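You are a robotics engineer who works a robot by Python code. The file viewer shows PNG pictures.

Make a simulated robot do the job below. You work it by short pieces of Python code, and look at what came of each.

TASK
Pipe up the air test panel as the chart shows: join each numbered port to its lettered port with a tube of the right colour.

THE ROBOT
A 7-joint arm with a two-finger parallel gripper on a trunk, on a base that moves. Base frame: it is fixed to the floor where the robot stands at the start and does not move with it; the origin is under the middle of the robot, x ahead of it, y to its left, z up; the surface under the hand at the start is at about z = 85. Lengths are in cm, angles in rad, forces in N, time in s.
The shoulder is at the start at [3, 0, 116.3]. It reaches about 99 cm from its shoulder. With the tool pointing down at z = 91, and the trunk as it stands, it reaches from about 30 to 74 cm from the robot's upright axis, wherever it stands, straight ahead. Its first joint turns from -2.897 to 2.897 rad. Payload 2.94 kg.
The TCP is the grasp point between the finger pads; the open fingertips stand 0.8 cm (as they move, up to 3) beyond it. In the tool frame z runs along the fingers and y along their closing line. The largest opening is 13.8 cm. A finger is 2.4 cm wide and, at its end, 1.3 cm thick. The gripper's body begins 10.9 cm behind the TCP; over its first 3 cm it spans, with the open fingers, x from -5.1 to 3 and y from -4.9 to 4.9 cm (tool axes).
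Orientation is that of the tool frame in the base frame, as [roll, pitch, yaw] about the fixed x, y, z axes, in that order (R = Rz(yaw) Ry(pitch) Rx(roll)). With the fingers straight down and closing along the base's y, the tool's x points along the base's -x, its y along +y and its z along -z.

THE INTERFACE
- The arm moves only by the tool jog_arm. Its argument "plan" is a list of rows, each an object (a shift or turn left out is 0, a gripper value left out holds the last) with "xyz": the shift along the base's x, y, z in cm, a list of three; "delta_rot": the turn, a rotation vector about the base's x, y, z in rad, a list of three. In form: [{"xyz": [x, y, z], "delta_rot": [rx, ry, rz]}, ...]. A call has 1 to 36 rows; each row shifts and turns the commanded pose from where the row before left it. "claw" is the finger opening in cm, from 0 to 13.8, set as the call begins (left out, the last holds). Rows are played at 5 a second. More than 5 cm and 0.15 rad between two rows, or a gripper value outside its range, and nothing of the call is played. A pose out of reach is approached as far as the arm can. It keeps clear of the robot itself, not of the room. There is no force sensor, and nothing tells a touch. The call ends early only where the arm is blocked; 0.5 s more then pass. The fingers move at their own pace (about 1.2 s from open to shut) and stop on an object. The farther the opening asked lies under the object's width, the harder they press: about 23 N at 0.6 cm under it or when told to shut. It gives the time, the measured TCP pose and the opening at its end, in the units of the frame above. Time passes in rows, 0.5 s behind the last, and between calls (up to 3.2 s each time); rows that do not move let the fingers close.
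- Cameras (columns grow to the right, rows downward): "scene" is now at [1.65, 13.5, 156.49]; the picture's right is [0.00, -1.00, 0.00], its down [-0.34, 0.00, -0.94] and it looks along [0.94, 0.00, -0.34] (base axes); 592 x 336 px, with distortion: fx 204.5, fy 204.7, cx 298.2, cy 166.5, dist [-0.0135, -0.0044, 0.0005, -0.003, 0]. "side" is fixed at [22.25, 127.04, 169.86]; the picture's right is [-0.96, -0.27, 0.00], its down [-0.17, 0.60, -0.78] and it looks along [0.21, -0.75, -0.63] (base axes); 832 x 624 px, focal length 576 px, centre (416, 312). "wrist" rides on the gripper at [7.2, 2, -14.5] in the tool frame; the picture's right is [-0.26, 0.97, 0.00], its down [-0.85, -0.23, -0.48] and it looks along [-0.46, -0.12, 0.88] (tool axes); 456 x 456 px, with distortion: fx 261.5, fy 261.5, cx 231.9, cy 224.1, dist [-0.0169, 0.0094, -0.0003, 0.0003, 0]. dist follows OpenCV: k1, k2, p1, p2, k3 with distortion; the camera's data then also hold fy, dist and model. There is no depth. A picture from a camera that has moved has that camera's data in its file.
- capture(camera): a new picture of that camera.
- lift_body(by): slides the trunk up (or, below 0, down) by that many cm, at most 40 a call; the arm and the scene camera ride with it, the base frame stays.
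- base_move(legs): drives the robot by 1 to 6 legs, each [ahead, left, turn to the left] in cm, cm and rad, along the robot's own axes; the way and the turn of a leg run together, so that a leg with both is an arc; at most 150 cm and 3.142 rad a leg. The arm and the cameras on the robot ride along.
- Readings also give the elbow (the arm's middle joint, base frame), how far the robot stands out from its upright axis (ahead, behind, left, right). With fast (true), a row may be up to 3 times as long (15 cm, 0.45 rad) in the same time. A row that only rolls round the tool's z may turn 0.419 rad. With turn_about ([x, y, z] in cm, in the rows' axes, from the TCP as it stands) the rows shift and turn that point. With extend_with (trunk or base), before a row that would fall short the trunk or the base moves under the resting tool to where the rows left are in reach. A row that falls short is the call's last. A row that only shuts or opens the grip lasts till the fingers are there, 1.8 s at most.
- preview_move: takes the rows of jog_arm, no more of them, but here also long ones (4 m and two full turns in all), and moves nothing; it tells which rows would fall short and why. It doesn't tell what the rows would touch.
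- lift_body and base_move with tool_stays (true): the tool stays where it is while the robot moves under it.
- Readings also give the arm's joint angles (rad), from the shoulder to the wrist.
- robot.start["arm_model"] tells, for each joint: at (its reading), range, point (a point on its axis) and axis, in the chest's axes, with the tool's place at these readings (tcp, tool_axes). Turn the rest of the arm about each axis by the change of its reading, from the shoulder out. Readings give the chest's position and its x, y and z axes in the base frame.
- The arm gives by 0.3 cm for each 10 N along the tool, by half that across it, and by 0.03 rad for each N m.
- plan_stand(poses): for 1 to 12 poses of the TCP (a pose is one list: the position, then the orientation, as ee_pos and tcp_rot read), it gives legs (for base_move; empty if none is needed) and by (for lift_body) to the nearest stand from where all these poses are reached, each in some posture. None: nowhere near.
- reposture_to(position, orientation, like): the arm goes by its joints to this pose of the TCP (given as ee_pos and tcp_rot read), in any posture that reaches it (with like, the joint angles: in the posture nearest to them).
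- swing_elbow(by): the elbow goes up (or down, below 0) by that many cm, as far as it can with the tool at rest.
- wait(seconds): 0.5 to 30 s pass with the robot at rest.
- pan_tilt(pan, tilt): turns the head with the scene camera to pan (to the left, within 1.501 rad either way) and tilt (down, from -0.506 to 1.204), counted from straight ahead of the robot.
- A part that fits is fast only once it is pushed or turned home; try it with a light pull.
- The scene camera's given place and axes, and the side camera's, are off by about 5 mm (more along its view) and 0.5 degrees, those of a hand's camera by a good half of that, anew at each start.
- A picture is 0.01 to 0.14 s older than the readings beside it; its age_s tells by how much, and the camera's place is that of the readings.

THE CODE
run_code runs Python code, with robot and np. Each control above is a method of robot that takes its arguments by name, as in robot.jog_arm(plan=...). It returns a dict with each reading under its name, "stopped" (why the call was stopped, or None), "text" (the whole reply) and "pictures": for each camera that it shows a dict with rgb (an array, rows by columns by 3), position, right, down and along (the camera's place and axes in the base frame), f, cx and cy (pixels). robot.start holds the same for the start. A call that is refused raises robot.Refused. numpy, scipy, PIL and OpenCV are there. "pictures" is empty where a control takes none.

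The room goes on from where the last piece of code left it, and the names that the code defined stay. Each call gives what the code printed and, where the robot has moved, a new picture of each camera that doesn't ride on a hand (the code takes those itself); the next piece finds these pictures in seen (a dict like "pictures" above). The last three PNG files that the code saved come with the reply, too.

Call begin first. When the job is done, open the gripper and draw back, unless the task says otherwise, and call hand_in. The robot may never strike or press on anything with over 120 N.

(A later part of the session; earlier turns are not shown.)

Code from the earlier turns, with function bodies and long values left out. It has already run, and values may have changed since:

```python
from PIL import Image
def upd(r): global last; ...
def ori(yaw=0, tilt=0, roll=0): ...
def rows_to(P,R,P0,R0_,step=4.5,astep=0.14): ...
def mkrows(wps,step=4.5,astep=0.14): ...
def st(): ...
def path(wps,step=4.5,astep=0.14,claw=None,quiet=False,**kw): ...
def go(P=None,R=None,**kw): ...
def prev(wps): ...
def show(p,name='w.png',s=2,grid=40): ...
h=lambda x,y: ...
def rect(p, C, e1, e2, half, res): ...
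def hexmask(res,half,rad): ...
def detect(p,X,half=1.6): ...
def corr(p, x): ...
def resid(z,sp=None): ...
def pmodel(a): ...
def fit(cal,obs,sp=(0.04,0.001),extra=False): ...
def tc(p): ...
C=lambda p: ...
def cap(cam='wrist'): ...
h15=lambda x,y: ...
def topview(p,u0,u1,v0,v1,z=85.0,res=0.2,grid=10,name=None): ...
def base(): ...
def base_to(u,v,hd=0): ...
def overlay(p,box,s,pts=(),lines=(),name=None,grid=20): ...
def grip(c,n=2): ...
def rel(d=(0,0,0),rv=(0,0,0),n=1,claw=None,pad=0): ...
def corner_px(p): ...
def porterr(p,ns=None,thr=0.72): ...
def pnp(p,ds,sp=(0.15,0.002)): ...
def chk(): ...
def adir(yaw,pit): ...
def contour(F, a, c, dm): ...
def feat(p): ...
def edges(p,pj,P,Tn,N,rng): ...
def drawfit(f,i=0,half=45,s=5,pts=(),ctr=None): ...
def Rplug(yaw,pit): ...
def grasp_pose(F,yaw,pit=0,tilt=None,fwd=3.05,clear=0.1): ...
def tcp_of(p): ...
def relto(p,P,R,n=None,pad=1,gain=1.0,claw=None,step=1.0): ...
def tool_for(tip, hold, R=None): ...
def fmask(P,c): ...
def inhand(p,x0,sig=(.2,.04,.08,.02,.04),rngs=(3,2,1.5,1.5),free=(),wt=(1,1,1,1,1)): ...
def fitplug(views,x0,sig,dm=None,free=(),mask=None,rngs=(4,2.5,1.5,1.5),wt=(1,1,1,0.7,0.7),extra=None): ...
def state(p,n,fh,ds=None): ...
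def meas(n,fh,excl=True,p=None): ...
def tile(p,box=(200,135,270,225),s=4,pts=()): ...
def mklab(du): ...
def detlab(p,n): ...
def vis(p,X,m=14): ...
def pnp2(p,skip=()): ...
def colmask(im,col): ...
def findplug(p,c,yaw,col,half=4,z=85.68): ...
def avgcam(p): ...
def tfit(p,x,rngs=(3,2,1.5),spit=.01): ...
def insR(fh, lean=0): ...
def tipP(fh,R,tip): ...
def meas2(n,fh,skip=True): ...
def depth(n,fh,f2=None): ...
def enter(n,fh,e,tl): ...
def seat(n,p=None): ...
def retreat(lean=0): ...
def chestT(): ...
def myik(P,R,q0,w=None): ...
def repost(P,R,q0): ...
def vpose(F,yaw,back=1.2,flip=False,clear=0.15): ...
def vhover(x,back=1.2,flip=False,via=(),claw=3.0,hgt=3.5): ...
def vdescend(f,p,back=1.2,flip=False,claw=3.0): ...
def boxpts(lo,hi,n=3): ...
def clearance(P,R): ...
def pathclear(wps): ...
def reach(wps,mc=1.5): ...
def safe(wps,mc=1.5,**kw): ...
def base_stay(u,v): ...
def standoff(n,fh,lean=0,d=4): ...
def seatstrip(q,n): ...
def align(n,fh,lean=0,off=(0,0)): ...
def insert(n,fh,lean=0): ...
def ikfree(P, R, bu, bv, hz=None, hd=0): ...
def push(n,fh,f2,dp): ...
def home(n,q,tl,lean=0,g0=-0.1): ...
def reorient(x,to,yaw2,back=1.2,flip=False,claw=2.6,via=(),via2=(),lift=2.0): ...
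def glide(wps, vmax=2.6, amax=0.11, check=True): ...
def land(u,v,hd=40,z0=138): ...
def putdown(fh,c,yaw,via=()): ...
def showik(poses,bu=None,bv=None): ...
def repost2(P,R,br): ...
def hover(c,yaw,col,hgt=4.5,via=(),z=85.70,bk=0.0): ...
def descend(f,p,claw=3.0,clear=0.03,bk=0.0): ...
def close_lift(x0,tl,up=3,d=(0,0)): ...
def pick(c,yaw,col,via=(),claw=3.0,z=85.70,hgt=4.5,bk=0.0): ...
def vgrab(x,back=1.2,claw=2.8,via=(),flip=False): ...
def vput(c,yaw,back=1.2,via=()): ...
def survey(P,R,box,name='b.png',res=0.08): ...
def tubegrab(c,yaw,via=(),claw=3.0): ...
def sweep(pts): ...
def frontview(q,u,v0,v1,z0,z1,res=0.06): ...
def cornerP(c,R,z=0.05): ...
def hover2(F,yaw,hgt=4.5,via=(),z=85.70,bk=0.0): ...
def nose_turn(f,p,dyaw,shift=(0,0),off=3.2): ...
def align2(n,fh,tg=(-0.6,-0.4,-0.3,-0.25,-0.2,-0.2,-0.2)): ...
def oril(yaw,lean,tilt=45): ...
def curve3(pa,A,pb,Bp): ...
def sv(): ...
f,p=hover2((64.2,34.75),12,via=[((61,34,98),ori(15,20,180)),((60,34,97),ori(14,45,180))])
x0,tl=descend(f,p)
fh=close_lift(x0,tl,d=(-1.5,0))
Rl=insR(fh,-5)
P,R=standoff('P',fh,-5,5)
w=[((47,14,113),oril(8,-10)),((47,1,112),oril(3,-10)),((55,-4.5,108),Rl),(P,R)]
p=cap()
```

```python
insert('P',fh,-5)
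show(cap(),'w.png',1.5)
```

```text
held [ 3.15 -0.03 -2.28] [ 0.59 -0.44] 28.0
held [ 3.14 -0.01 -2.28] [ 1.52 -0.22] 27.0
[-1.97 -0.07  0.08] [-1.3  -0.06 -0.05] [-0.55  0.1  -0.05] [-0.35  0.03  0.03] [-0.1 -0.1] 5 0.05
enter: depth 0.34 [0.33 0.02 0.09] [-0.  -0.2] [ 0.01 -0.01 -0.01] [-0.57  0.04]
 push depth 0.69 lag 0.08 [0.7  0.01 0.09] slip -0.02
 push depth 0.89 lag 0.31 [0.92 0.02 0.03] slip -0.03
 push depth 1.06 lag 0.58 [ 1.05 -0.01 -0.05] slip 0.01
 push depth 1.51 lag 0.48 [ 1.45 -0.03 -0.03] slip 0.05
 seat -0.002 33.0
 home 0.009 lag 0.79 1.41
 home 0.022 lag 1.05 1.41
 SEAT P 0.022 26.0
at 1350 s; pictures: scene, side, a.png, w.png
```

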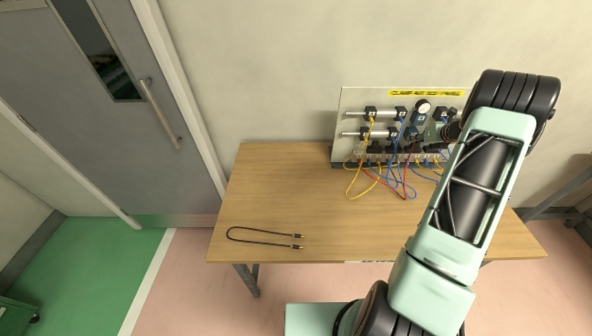

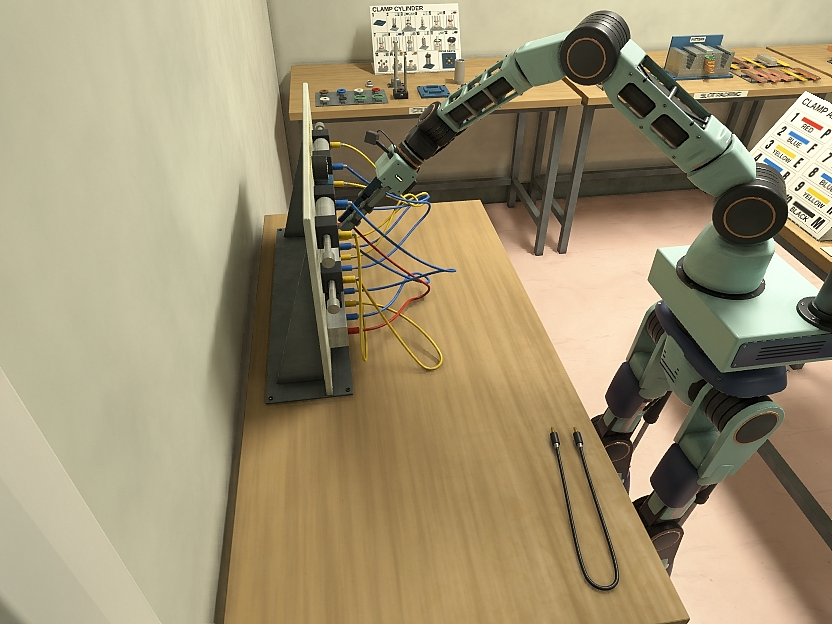

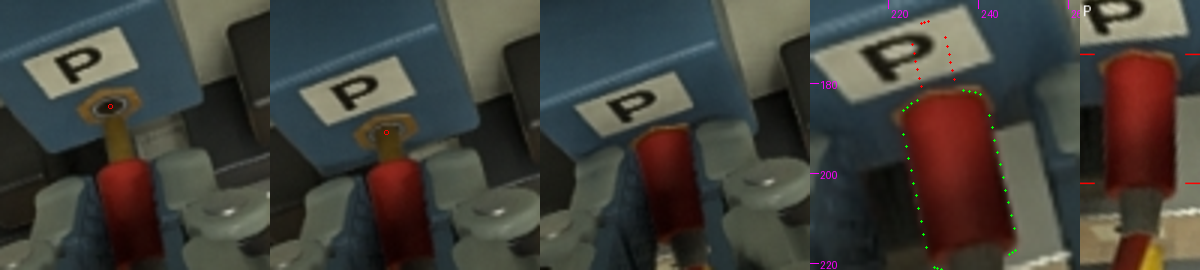

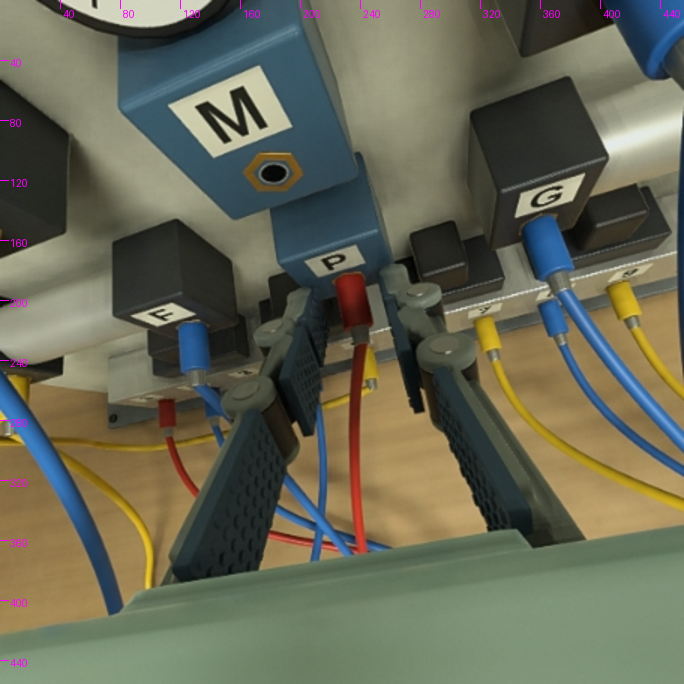

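```python
retreat(-5)
safe([((52,-3,122),oril(0,-10))],quiet=True)
base_stay(2,0)
views={}
def view(k,P,R,claw=13.8):
    safe([(P,R)],claw=claw,quiet=True);upd(robot.wait(seconds=1));p=cap();q,nm,rms=pnp2(p,());views[k]=q if len(nm)>=3 else p;print(k,nm,rms);show(p,k+'.png',2)
view('v1',(50,-22,114),oril(0,-5))
view('v2',(54,-40,114),oril(50,0))
st()
```

```text
base [ 1.84 10.03  0.01] None
t 1358.5 pos [ 52.14  -2.61 122.05] z [ 0.7   0.13 -0.7 ] x [ 0.71 -0.12  0.69] grip 2.81 q [ 0.4  -0.03 -0.13  2.25  1.11  0.54  1.81] elbow [  6.76   8.43 159.48]
v1 [] 0
would fall short: row 2 (row 2: the arm is stretched; short by 2.5 cm and 0.122 rad; no clear posture reaches the last pose from here; it does with the base 7.1 cm ahead and -7.1 to the left; it does with the tool turned by [-0.105, -0.349, -0.367] rad about the base axes; with extend_with the robot looks for a place from which the rows are in reach)
Traceback (most recent call last):
  File "code175", line 8, in <module>
    view('v2',(54,-40,114),oril(50,0))
    ~~~~^^^^^^^^^^^^^^^^^^^^^^^^^^^^^^
  File "code175", line 6, in view
    safe([(P,R)],claw=claw,quiet=True);upd(robot.wait(seconds=1));p=cap();q,nm,rms=pnp2(p,());views[k]=q if len(nm)>=3 else p;print(k,nm,rms);show(p,k+'.png',2)
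    ~~~~^^^^^^^^^^^^^^^^^^^^^^^^^^^^^^
  File "code58", line 26, in safe
    assert reach(wps,mc); return path(wps,**kw)
           ~~~~~^^^^^^^^
AssertionError
at 1361 s; pictures: scene, side, v1.png
```

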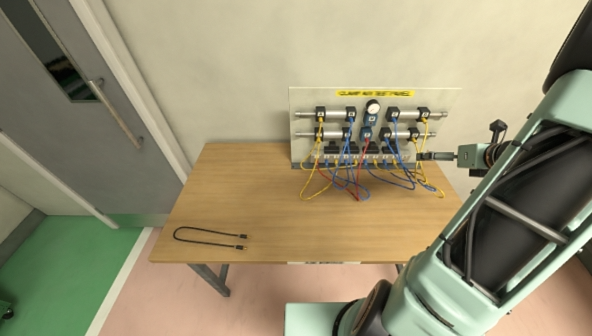

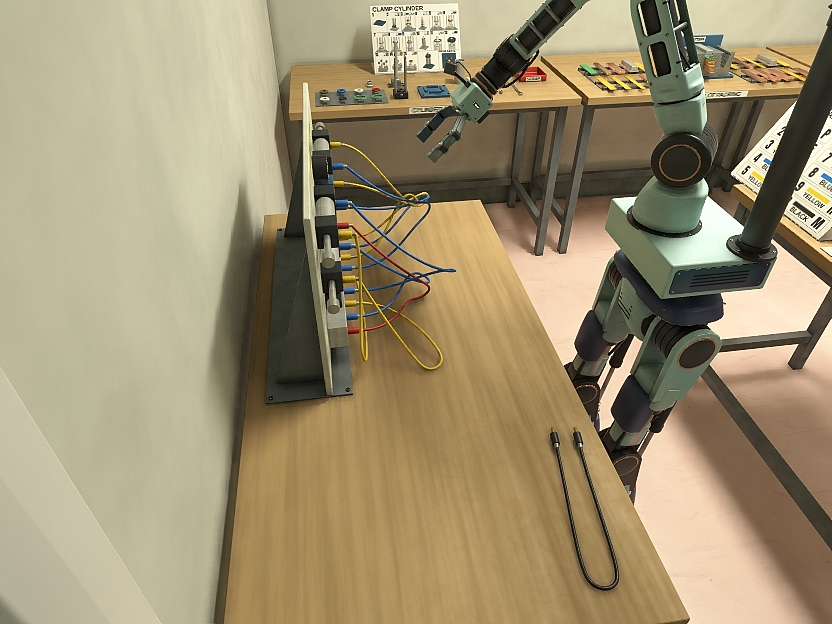

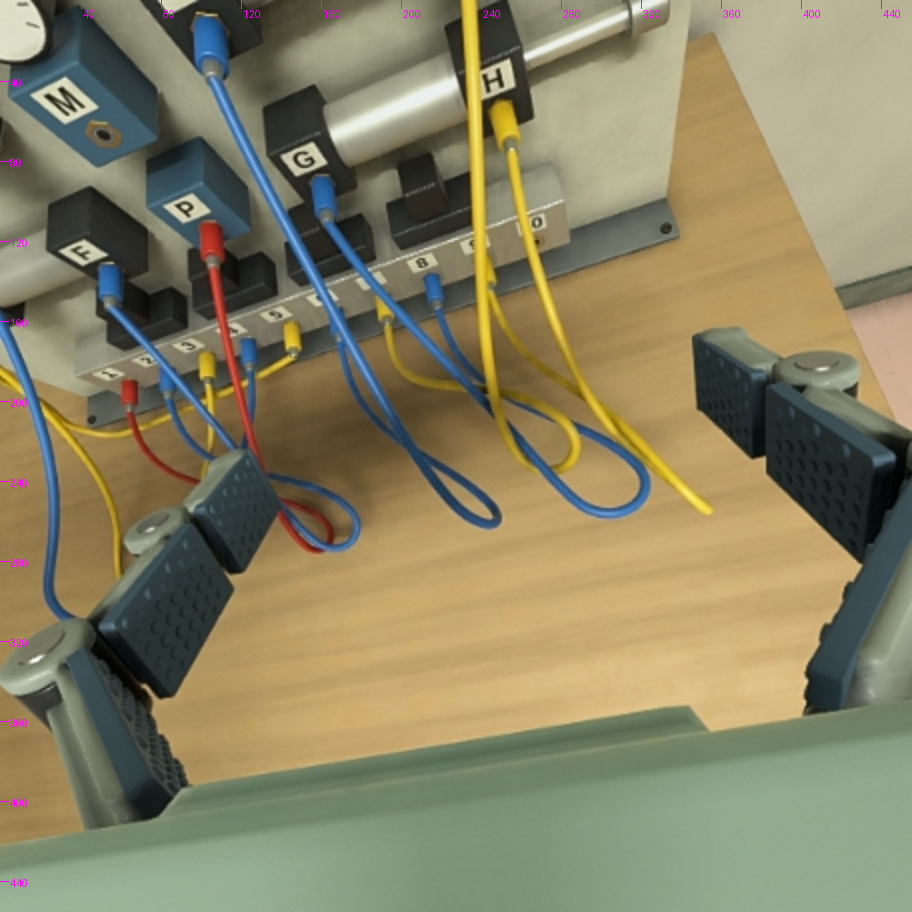

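```python
base_stay(2,-20)
view('v2',(53,-40,113),oril(50,0))
view('v3',(50,-33,106),oril(15,-30))
st()
```

```text
base [  1.93 -19.07   0.01] None
t 1367.3 pos [ 49.96 -20.64 114.19] z [ 0.71  0.07 -0.7 ] x [ 0.71 -0.05  0.7 ] grip 13.78 q [ 0.23 -0.03  0.08  2.54  2.29  0.22  0.81] elbow [  7.64 -19.23 159.2 ]
v2 [] 0
v3 [] 0
t 1373.4 pos [ 50.14 -32.93 106.02] z [ 0.59  0.52 -0.61] x [ 0.77 -0.16  0.61] grip 13.78 q [ 0.61  0.55 -0.2   2.14  1.36  1.05  1.23] elbow [ 22.74 -31.83 152.15]
at 1373 s; pictures: scene, side, v2.png, v3.png
```

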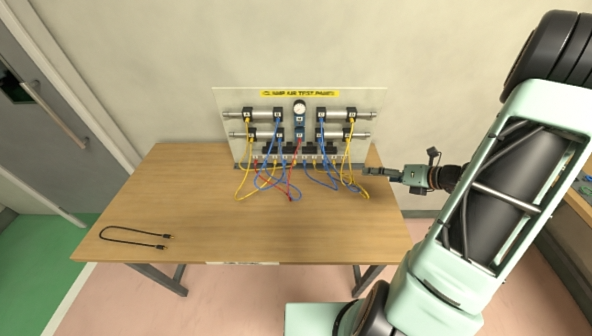

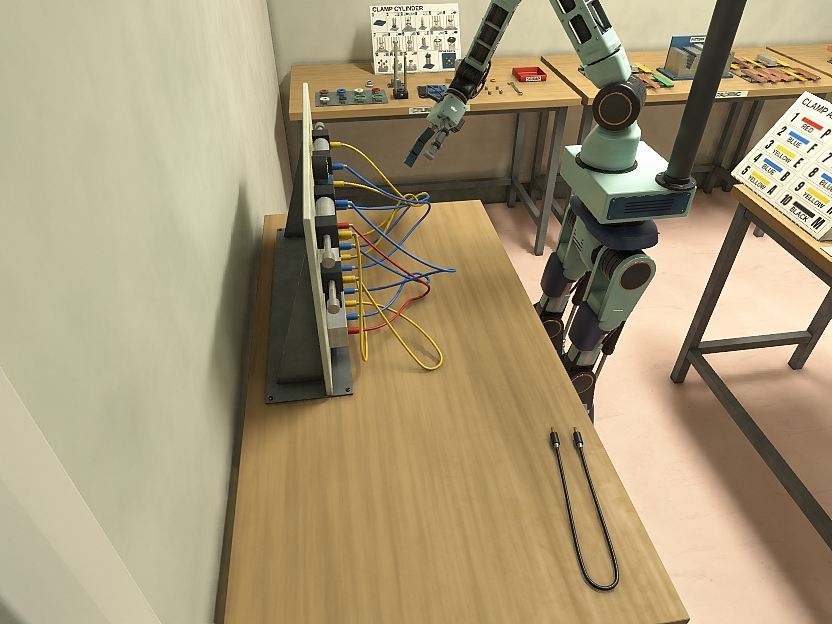

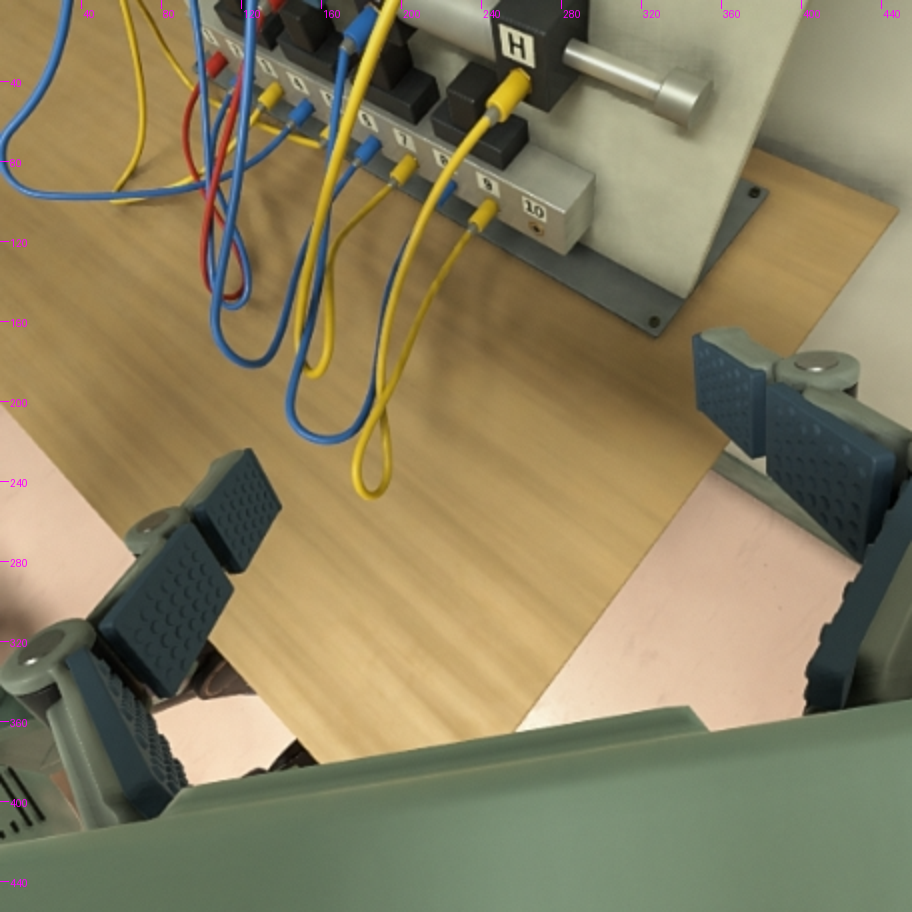

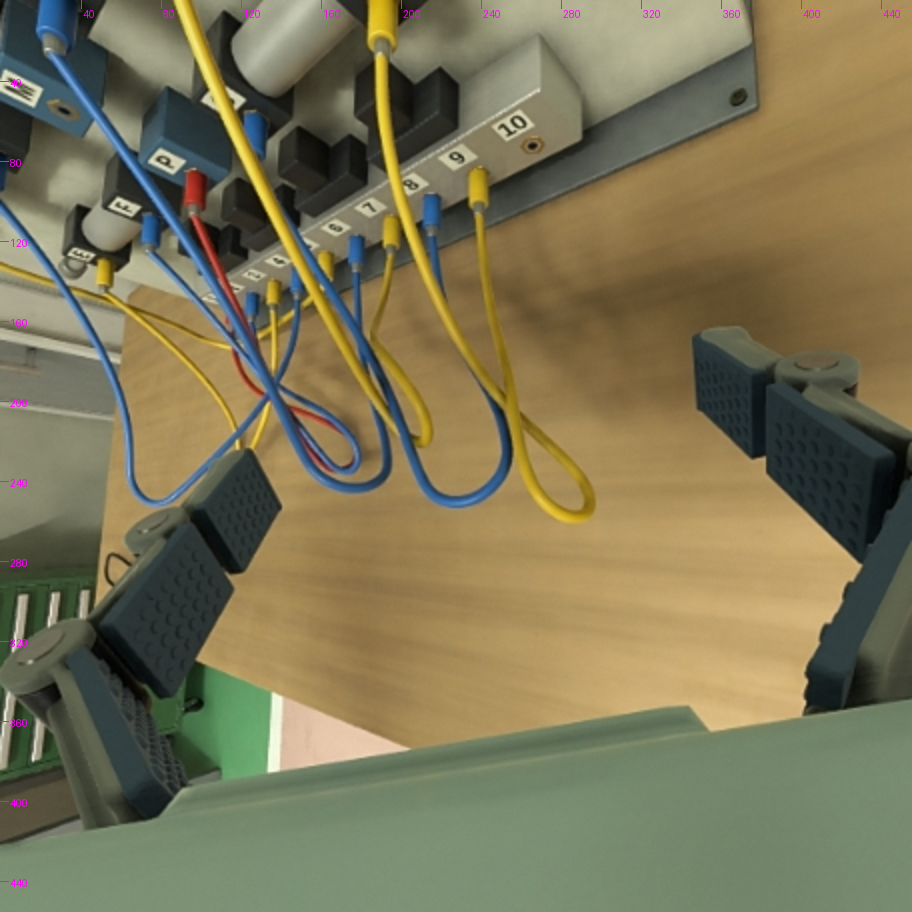

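```python
A_=np.array([(490,115),(450,170),(415,240),(390,320),(380,390),(388,465),(372,496)])/2
B_=np.array([(382,55),(385,140),(410,230),(450,330),(490,385),(540,425),(585,480),(592,505),(570,519)])/2
cu=curve3(views['v2'],A_,views['v3'],B_);print(cu)
A_=np.array([(470,228),(440,280),(410,340),(385,400),(358,460)])/2
B_=np.array([(480,210),(495,310),(515,410),(530,480),(560,515)])/2
cl=curve3(views['v2'],A_,views['v3'],B_);print(cl)
```

```text
[[ 69.64 -25.65 103.95   2.  ]
 [ 64.99 -26.86 104.81   0.2 ]
 [ 60.82 -27.61 104.2    0.  ]
 [ 56.27 -30.   104.78   0.  ]
 [ 52.72 -34.47 109.02   0.  ]
 [ 50.75 -39.29 114.87   0.2 ]
 [ 49.79 -39.15 114.02   0.2 ]]
[[ 69.58 -21.42  91.23   0.2 ]
 [ 63.77 -23.57  93.05   0.2 ]
 [ 57.87 -26.74  96.23   0.3 ]
 [ 53.26 -29.92  99.56   0.1 ]
 [ 49.63 -32.16 101.81   0.3 ]]
at 1373 s; pictures: none, as the robot has not moved
```

```python
plan10=[((44,0,140),oril(25,0)),((44,-4,132),oril(15,0)),((44,-20,118),oril(0,-10)),((44,-38,104),oril(-10,-30)),((56,-38,95),oril(0,-55)),standoff('10',fh,-55,5),standoff('10',fh,-55,-1.5)]
for bu,bv in ((-3,10),(-3,-5),(2,-20),(2,-35)):
    print(bu,bv);showik(plan10,bu=bu,bv=bv)
print([round(clearance(*x),1) for x in plan10])
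print('pick');
for bv in (40,55): showik([((33,47,93),ori(-97,45,180))],bu=-3,bv=bv)
```

```text
-3 10
[ 44.   0. 140.] [ 0.6  -0.18  0.    1.85  0.74  1.12  1.89] [-2.4  -1.12 -1.25] 0.0
[ 44.  -4. 132.] [ 0.64 -0.16  0.    2.07  0.81  0.87  1.81] [-2.33 -0.87 -1.33] 0.0
[ 44. -20. 118.] [0.93 0.27 0.   2.02 1.11 0.8  1.49] [-2.03 -0.8  -1.66] 0.0
[ 44. -38. 104.] [1.16 0.94 0.   1.38 1.12 1.06 1.67] [-2.03 -1.06 -1.47] 0.0
[ 56. -38.  95.] [1.05 1.71 0.   0.19 1.12 1.58 2.32] [-2.02 -1.58 -0.83] 4.3
[ 63. -28.  92.] [0.88 1.76 0.   0.19 1.18 1.4  2.35] [-1.96 -1.4  -0.8 ] 0.1
[ 69. -28.  92.] [0.81 1.74 0.   0.19 1.2  1.35 2.38] [-1.94 -1.35 -0.76] 4.2
-3 -5
[ 44.   0. 140.] [ 0.12 -0.33  0.    1.98  0.51  0.86  2.38] [-2.63 -0.86 -0.77] 0.0
[ 44.  -4. 132.] [ 0.16 -0.34  0.    2.21  0.54  0.59  2.38] [-2.6  -0.59 -0.76] 0.0
[ 44. -20. 118.] [0.64 0.01 0.   2.35 1.31 0.57 1.49] [-1.83 -0.57 -1.65] 0.0
[ 44. -38. 104.] [1.03 0.68 0.   1.94 1.4  0.89 1.35] [-1.75 -0.89 -1.79] 0.0
[ 56. -38.  95.] [0.92 1.29 0.   1.14 1.26 1.28 1.86] [-1.88 -1.28 -1.28] 0.0
[ 63. -28.  92.] [0.72 1.27 0.   1.28 1.47 1.12 1.77] [-1.67 -1.12 -1.37] 0.0
[ 69. -28.  92.] [0.65 1.39 0.   0.98 1.43 1.1  1.97] [-1.71 -1.1  -1.17] 0.0
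2 -20
[ 44.   0. 140.] [-0.5  -0.39  0.    2.02 -0.07  0.73 -3.04] [ 3.07 -0.73  0.1 ] 0.0
[ 44.  -4. 132.] [-0.49 -0.41  0.    2.27 -0.32  0.54 -2.7 ] [ 2.82 -0.54  0.45] 0.0
[ 44. -20. 118.] [ 0.17 -0.27  0.    2.56  1.26  0.25  1.89] [-1.88 -0.25 -1.25] 2.7
[ 44. -38. 104.] [0.92 0.47 0.   2.45 1.75 0.85 0.97] [-1.39 -0.85 -2.18] 0.0
[ 56. -38.  95.] [0.82 1.04 0.   1.8  1.51 1.15 1.44] [-1.63 -1.15 -1.71] 0.0
[ 63. -28.  92.] [0.54 1.09 0.   1.82 1.82 1.08 1.36] [-1.32 -1.08 -1.78] 0.0
[ 69. -28.  92.] [0.47 1.16 0.   1.6  1.8  1.02 1.53] [-1.34 -1.02 -1.62] 0.0
2 -35
[ 44.   0. 140.] [-0.89 -0.11  0.    1.79 -0.46  0.79 -2.47] [ 2.68 -0.79  0.67] 0.0
[ 44.  -4. 132.] [-0.91 -0.13  0.    2.03 -0.72  0.7  -2.06] [ 2.42 -0.7   1.08] 0.0
[ 44. -20. 118.] [-0.53 -0.21  0.    2.56 -1.49  0.26 -1.16] [ 1.65 -0.26  1.99] 0.3
[ 44. -38. 104.] [0.46 0.46 0.   2.56 2.32 0.82 0.8 ] [-0.82 -0.82 -2.34] 6.2
[ 56. -38.  95.] [0.53 0.97 0.   2.12 1.9  1.14 1.16] [-1.24 -1.14 -1.98] 0.0
[ 63. -28.  92.] [0.21 1.05 0.   2.   2.23 1.09 1.19] [-0.91 -1.09 -1.95] 0.0
[ 69. -28.  92.] [0.18 1.1  0.   1.79 2.19 0.99 1.34] [-0.96 -0.99 -1.8 ] 0.0
[np.float64(39.3), np.float64(36.1), np.float64(31.5), np.float64(19.9), np.float64(8.1), np.float64(5.6), np.float64(5.6)]
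pick
[33. 47. 93.] [-0.64  0.86  0.    1.96 -0.64  1.03 -0.27] [ 2.5  -1.03  2.87] 0.0
[33. 47. 93.] [-0.3   0.79  0.    2.19 -1.01  0.86 -0.19] [ 2.13 -0.86  2.95] 0.0
at 1373 s; pictures: none, as the robot has not moved
```

```python
safe([((48,-33,120),oril(10,-15)),((46,-30,124),ori(10,30,180))],claw=5.5,quiet=True)
base_to(-3,48)
repost2(np.array([38,48,118.]),ori(-90,40,180),'A')
p=survey(np.array([35.5,49,102.]),ori(-97,45,180),(26,46,35,60),res=0.04)
```

```text
err 0.46 0.006 t 1376.1 pos [ 45.78 -30.24 124.32] z [ 0.5   0.09 -0.86] x [0.85 0.15 0.5 ] grip 5.49 q [-0.1  -0.21 -0.5   2.19  0.27  0.7   2.4 ] elbow [  0.93 -21.11 159.33]
base [-1.58 46.52 -0.02] None
None t 1386.6 pos [ 38.07  48.   118.12] z [-0.   -0.64 -0.77] x [-0.   -0.77  0.64] grip 5.49 q [-0.52  0.23 -0.02  2.01 -0.62  1.32 -0.81] elbow [ 11.67  51.75 157.72]
at 1389 s; pictures: scene, side, b.png
```

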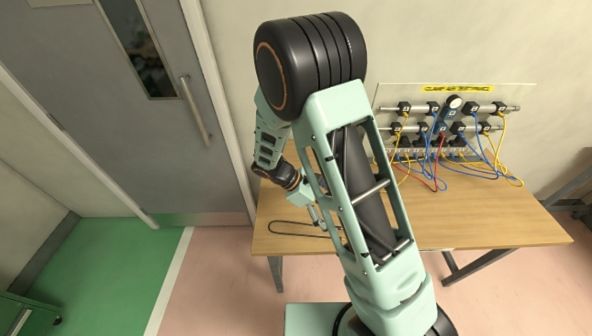

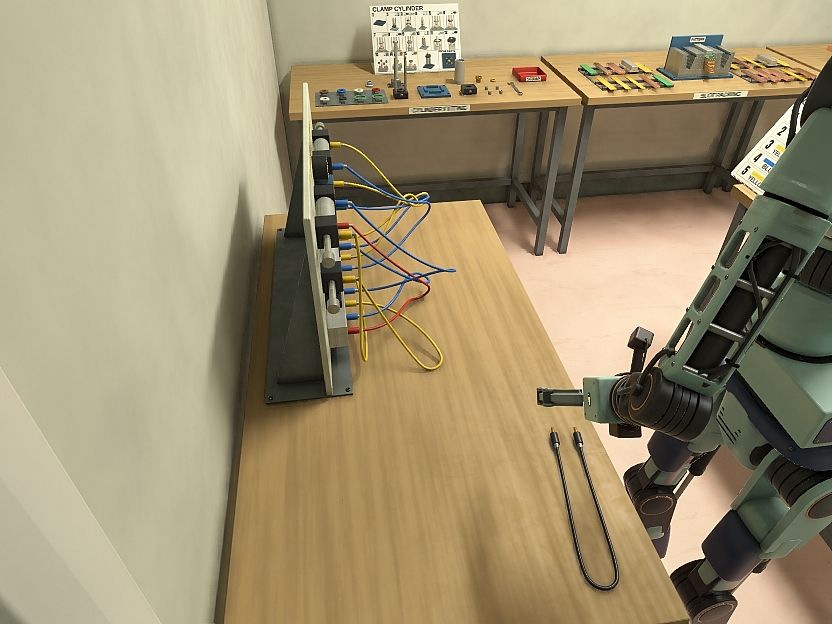

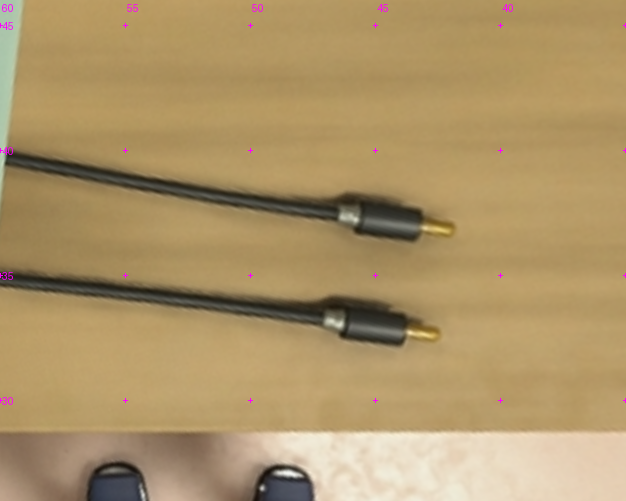

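```python
grip(5.5,3)
f,p=hover2((32.85,43.8),-97)
```

```text
t 1392.0 pos [33.13 46.97 92.67] z [-0.09 -0.7  -0.7 ] x [-0.09 -0.7   0.71] grip 5.52 q [-0.59  0.82 -0.06  2.12 -0.75  0.89 -0.24] elbow [ 25.55  62.17 145.29]
plug [32.75 43.98 85.7 ] -97.7 27.0
at 1392 s; pictures: scene, side, a.png
```

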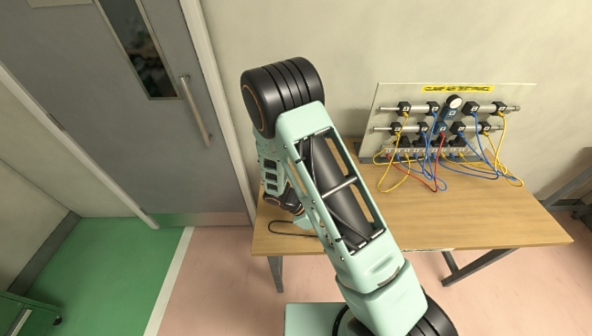

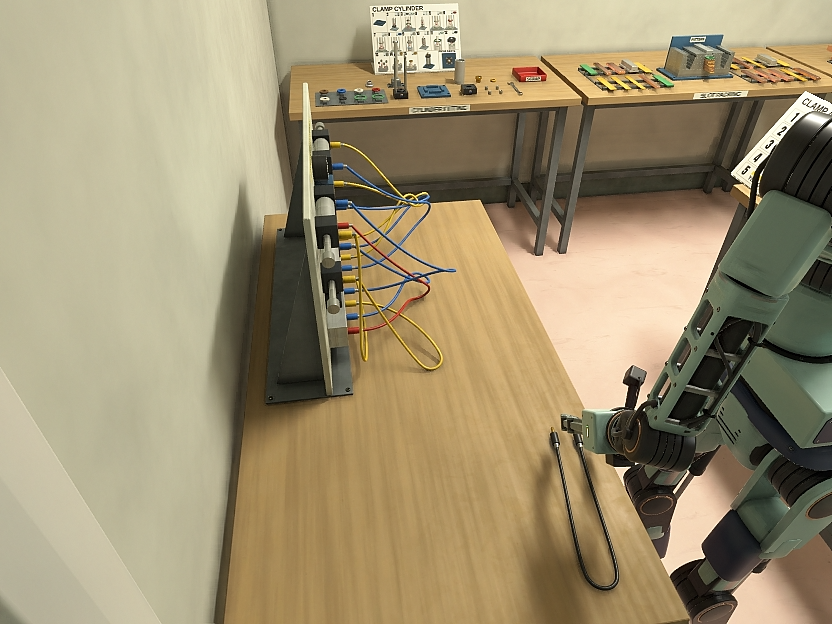

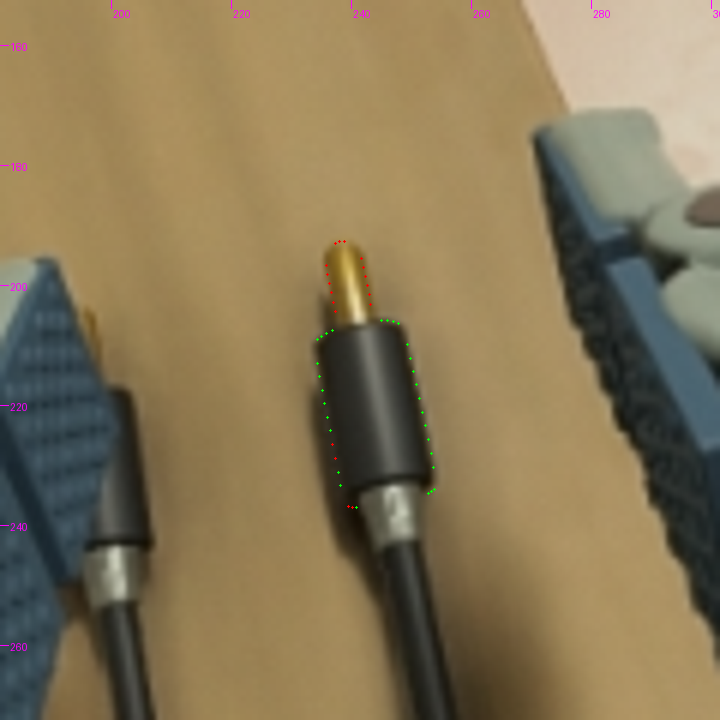

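```python
x0,tl=descend(f,p,claw=2.7); fh=close_lift(x0,tl)
```

```text
in hand [ 3.1   0.03 -2.23] yaw -0.2 22.0 z 87.92
grip 1.42 1.42 held [ 3.07 -0.06 -2.24] [ 0.78 -0.71] 30.0
at 1398 s; pictures: scene, side, pick.png
```

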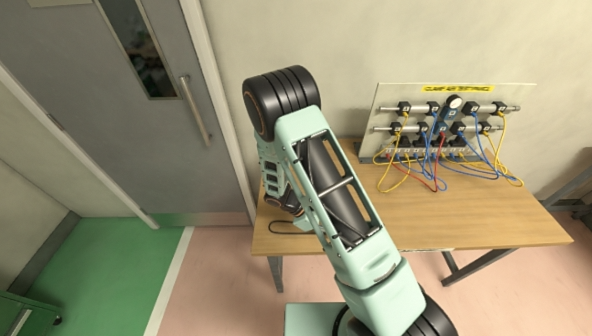

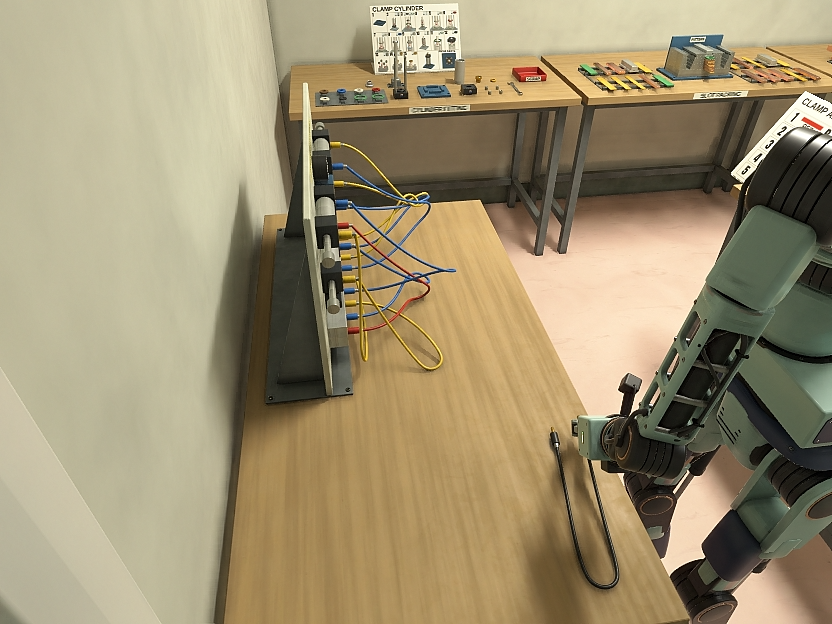

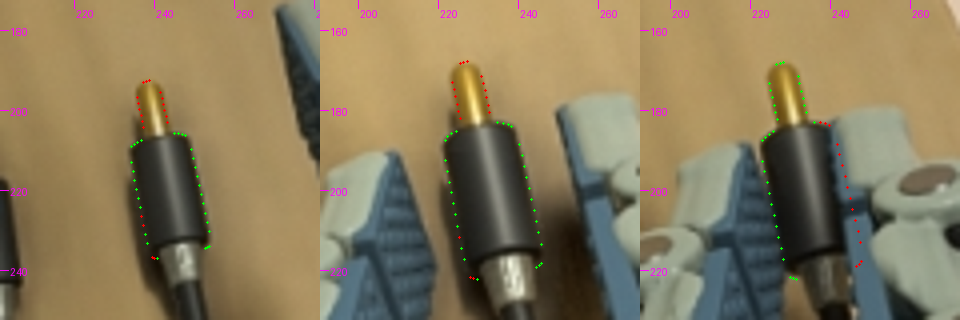

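```python
glide([((39,50,104),ori(-103,42,180)),((44,52,118),ori(-120,32,180))],vmax=1.5,amax=0.07)
glide([((45,52,128),ori(-160,18,180)),((45,50,135),ori(160,12,180)),((45,48,141),ori(110,18,180))],vmax=1.3,amax=0.07)
glide([((45,44,141),ori(60,32,180))],vmax=1.3,amax=0.06);upd(robot.wait(seconds=1))
```

```text
n 26 err 0.27 t 1403.6 pos [ 44.07  52.1  117.76] z [-0.26 -0.46 -0.85] x [-0.42 -0.74  0.53] grip 1.42 q [-0.37  0.49 -0.01  1.55 -0.35  1.55 -0.62] elbow [ 20.36  53.55 153.94]
n 40 err 0.31 t 1412.5 pos [ 44.94  47.99 141.3 ] z [-0.1   0.29 -0.95] x [-0.33  0.89  0.31] grip 1.42 q [-0.14  0.28 -0.37  1.11  0.39  1.92  1.08] elbow [ 14.66  47.15 157.21]
n 22 err 0.19 t 1417.3 pos [ 45.03  43.94 140.82] z [ 0.27  0.46 -0.85] x [0.42 0.73 0.53] grip 1.42 q [-0.08  0.03 -0.48  1.51  0.57  1.54  1.68] elbow [  5.89  45.53 159.45]
at 1418 s; pictures: scene, side
```

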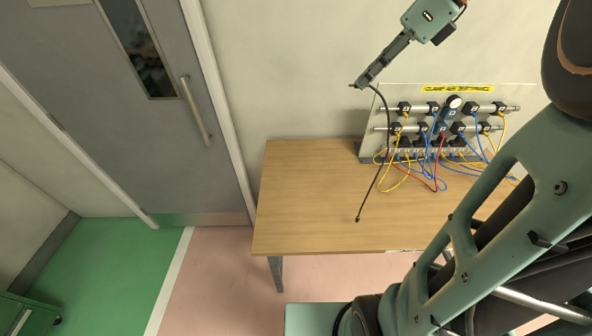

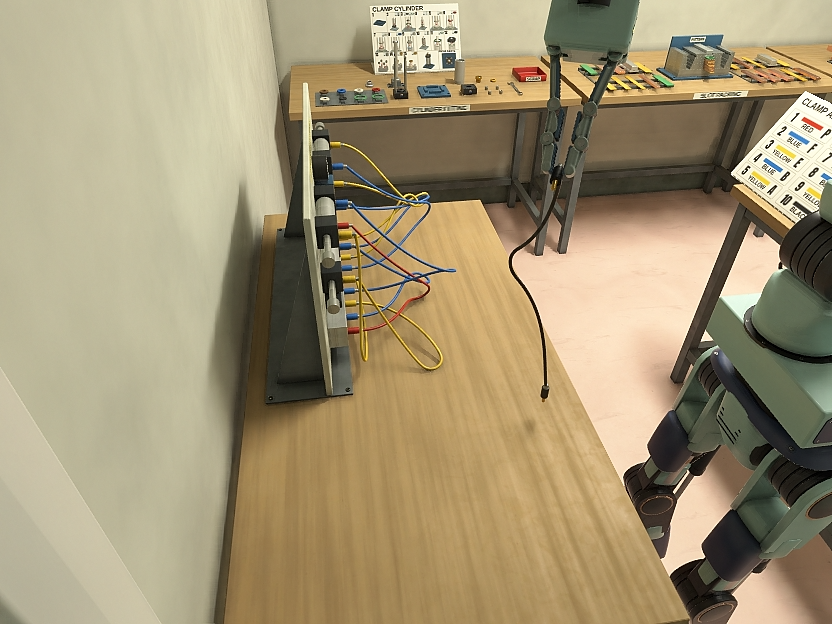

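```python
base_to(-3,12);upd(robot.wait(seconds=1));st()
glide([((47,2,141),ori(35,40,180)),((48,0,140),oril(15,0))],vmax=1.0,amax=0.05);upd(robot.wait(seconds=2.5))
def sv(): return np.array(overlay(cap('side'),(330,130,570,400),2.5))
Image.fromarray(sv()).save('a.png')
```

```text
base [-2.23 12.6  -0.  ] None
t 1424.7 pos [ 43.75  10.34 140.77] z [ 0.26  0.46 -0.85] x [0.41 0.74 0.53] grip 1.42 q [-0.08  0.03 -0.48  1.51  0.57  1.54  1.68] elbow [  4.51  11.52 159.43]
n 23 err 0.10 t 1430.2 pos [ 47.91  -0.03 139.98] z [ 0.68  0.18 -0.71] x [0.68 0.19 0.71] grip 1.42 q [-0.12 -0.16 -0.57  1.81  0.53  0.92  2.19] elbow [ -2.37  10.32 159.56]
at 1433 s; pictures: scene, side, a.png
```

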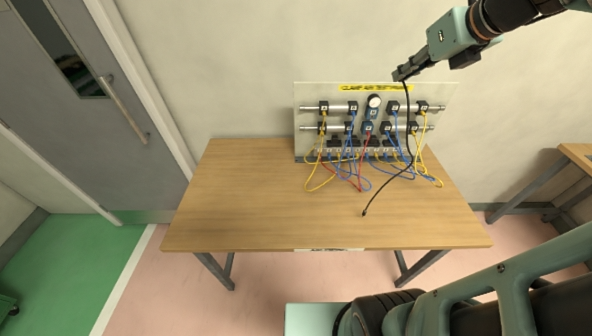

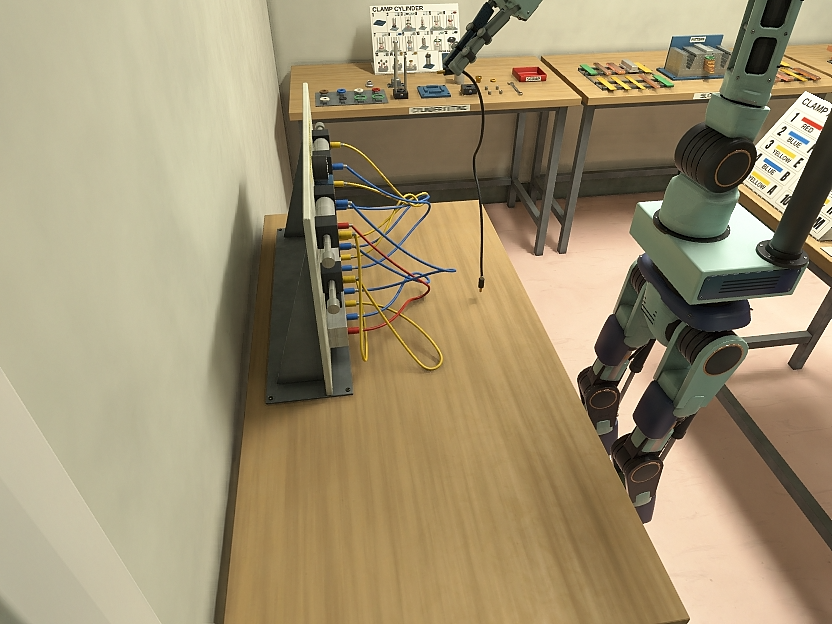

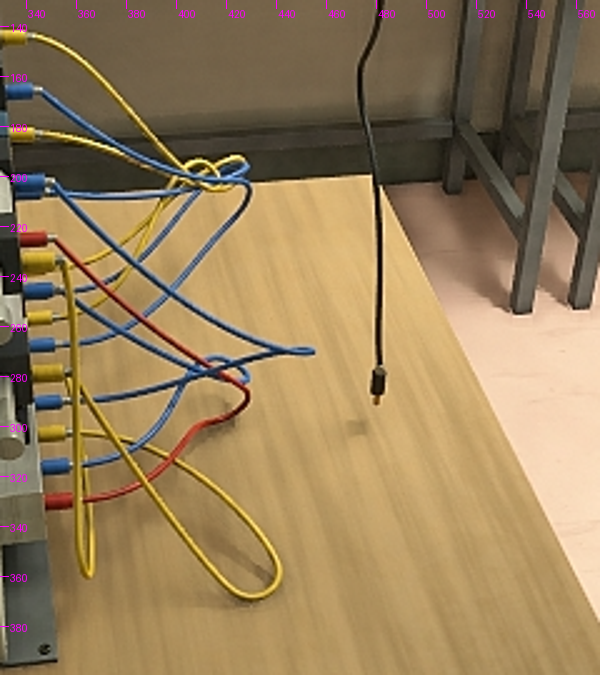

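```python
def sv(): return np.array(overlay(cap('side'),(330,130,570,400),1.8))
def step_(P,R,s_=0.5,w=0.8):
    safe([(P,R)],step=s_,astep=0.03,quiet=True);upd(robot.wait(seconds=w));return sv()
tl=[step_((48,-1,135.5),oril(8,0),0.4),step_((47,-6,131),oril(0,0),0.5),step_((46,-14,125),oril(-8,0),0.6)]
Image.fromarray(np.hstack(tl)).save('a.png');st()
```

```text
t 1445.3 pos [ 46.1  -13.87 124.75] z [ 0.7  -0.09 -0.7 ] x [ 0.7  -0.09  0.71] grip 1.42 q [-0.05  0.03 -0.79  2.1   0.96  0.53  1.81] elbow [  3.93  10.26 159.01]
at 1445 s; pictures: scene, side, a.png
```

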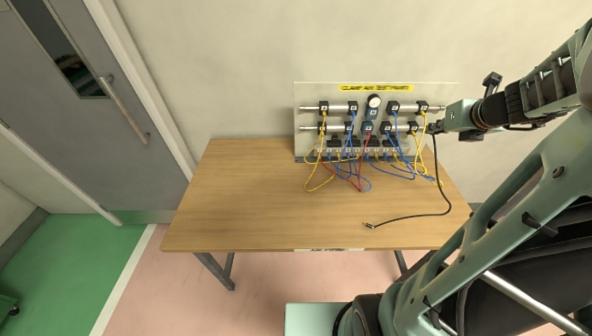

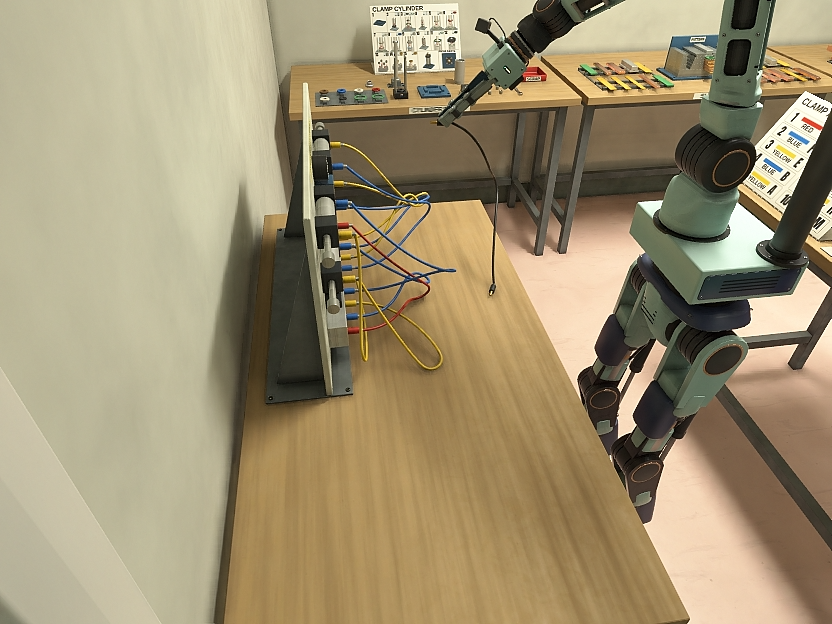

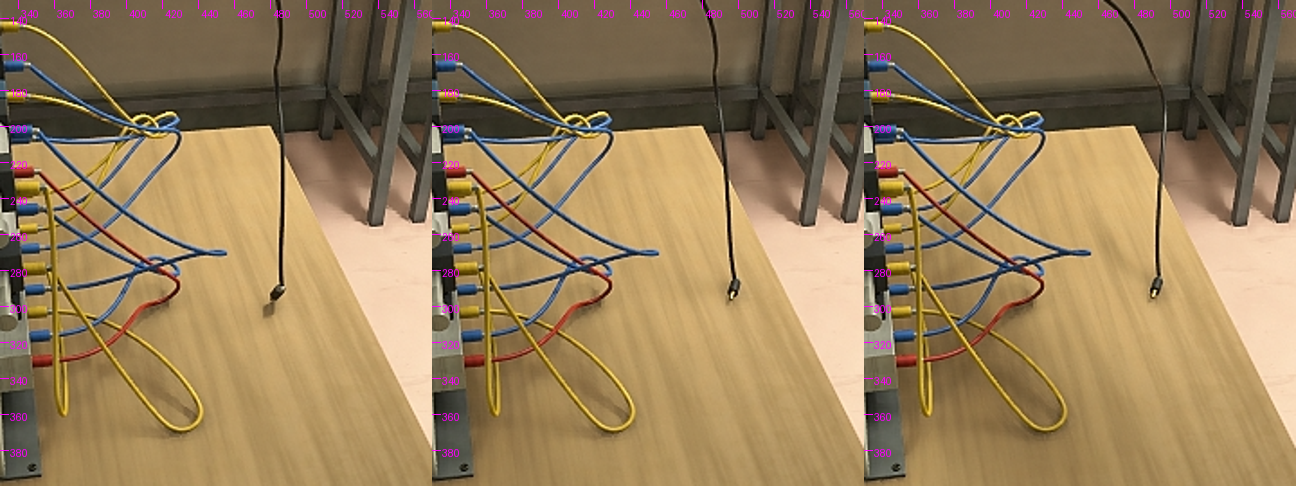

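```python
tl=[step_((47,-24,117),oril(-10,-8),0.7)]
base_stay(-2,-6)
tl+=[step_((48,-33,109),oril(-10,-18),0.7),step_((50,-40,101),oril(-8,-32),0.7)]
Image.fromarray(np.hstack(tl)).save('a.png');st()
```

```text
base [-2.57 -6.29  0.01] None
t 1454.8 pos [ 47.05 -23.62 117.26] z [ 0.71 -0.02 -0.71] x [ 0.69 -0.21  0.69] grip 1.42 q [-0.11  0.07 -0.69  2.32  1.45  0.41  1.52] elbow [  5.94  -7.43 159.06]
t 1464.2 pos [ 49.88 -40.03 100.69] z [ 0.75  0.26 -0.6 ] x [ 0.64 -0.47  0.6 ] grip 1.42 q [ 0.54  0.93 -0.57  1.75  1.69  1.25  1.42] elbow [ 25.92 -23.18 142.58]
at 1464 s; pictures: scene, side, a.png
```

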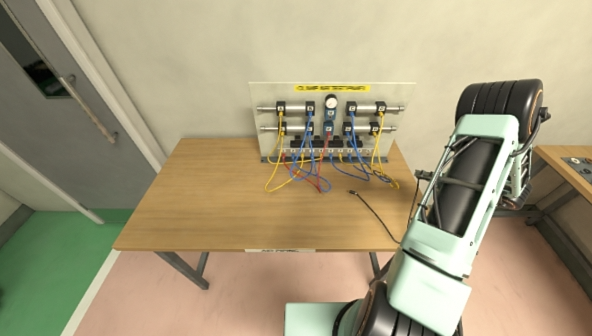

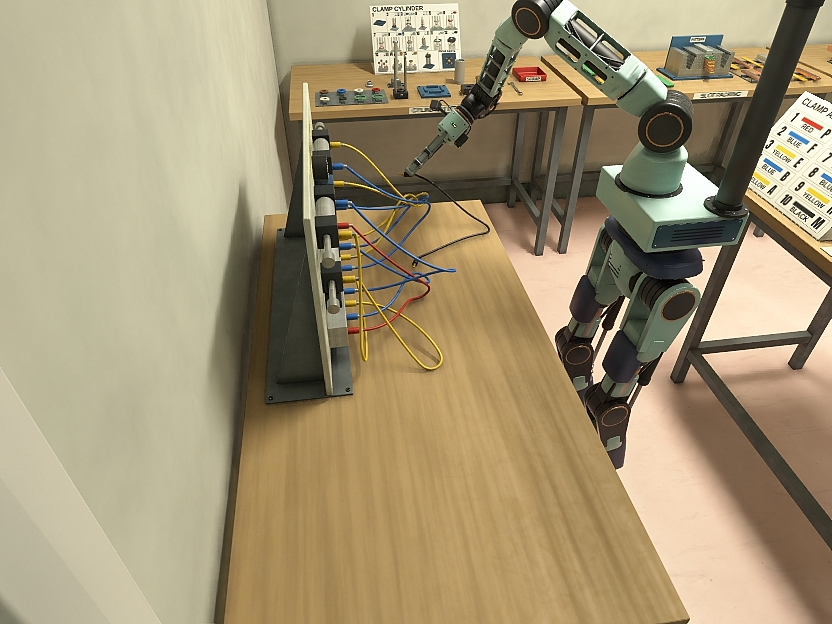

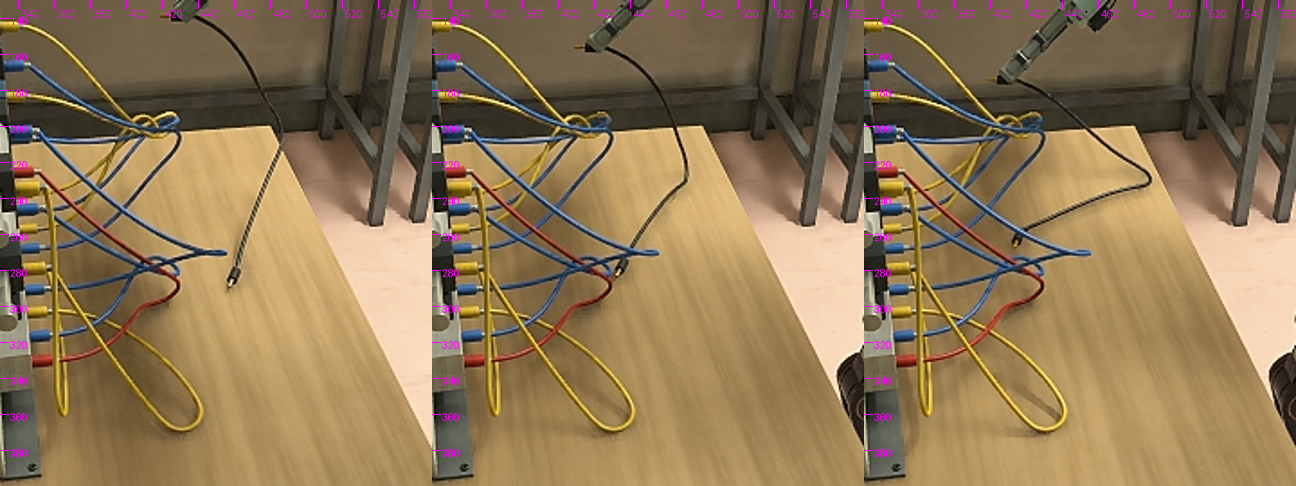

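```python
tl=[step_((45,-35,108),oril(-5,-20),1.0,0.5),step_((45,-22,120),oril(0,-8),1.0,0.5)]
base_stay(-3,10)
glide([((45,-12,131),oril(10,0)),((44,-4,140),oril(15,0))],vmax=1.0,amax=0.05);upd(robot.wait(seconds=2.5));tl.append(sv())
Image.fromarray(np.hstack(tl)).save('a.png')
```

```text
base [-3.03 10.43  0.  ] None
t 1477.2 pos [ 45.11 -22.31 119.98] z [ 0.71  0.09 -0.7 ] x [ 0.71 -0.1   0.7 ] grip 1.42 q [ 0.24  0.38 -0.84  1.93  1.28  1.03  1.44] elbow [ 14.53   4.01 156.09]
n 34 err 0.16 t 1484.3 pos [ 43.93  -3.91 140.11] z [ 0.68  0.18 -0.71] x [0.69 0.18 0.71] grip 1.42 q [-0.08 -0.25 -0.59  1.87  0.48  0.95  2.18] elbow [ -5.68   7.43 158.87]
at 1487 s; pictures: scene, side, a.png
```

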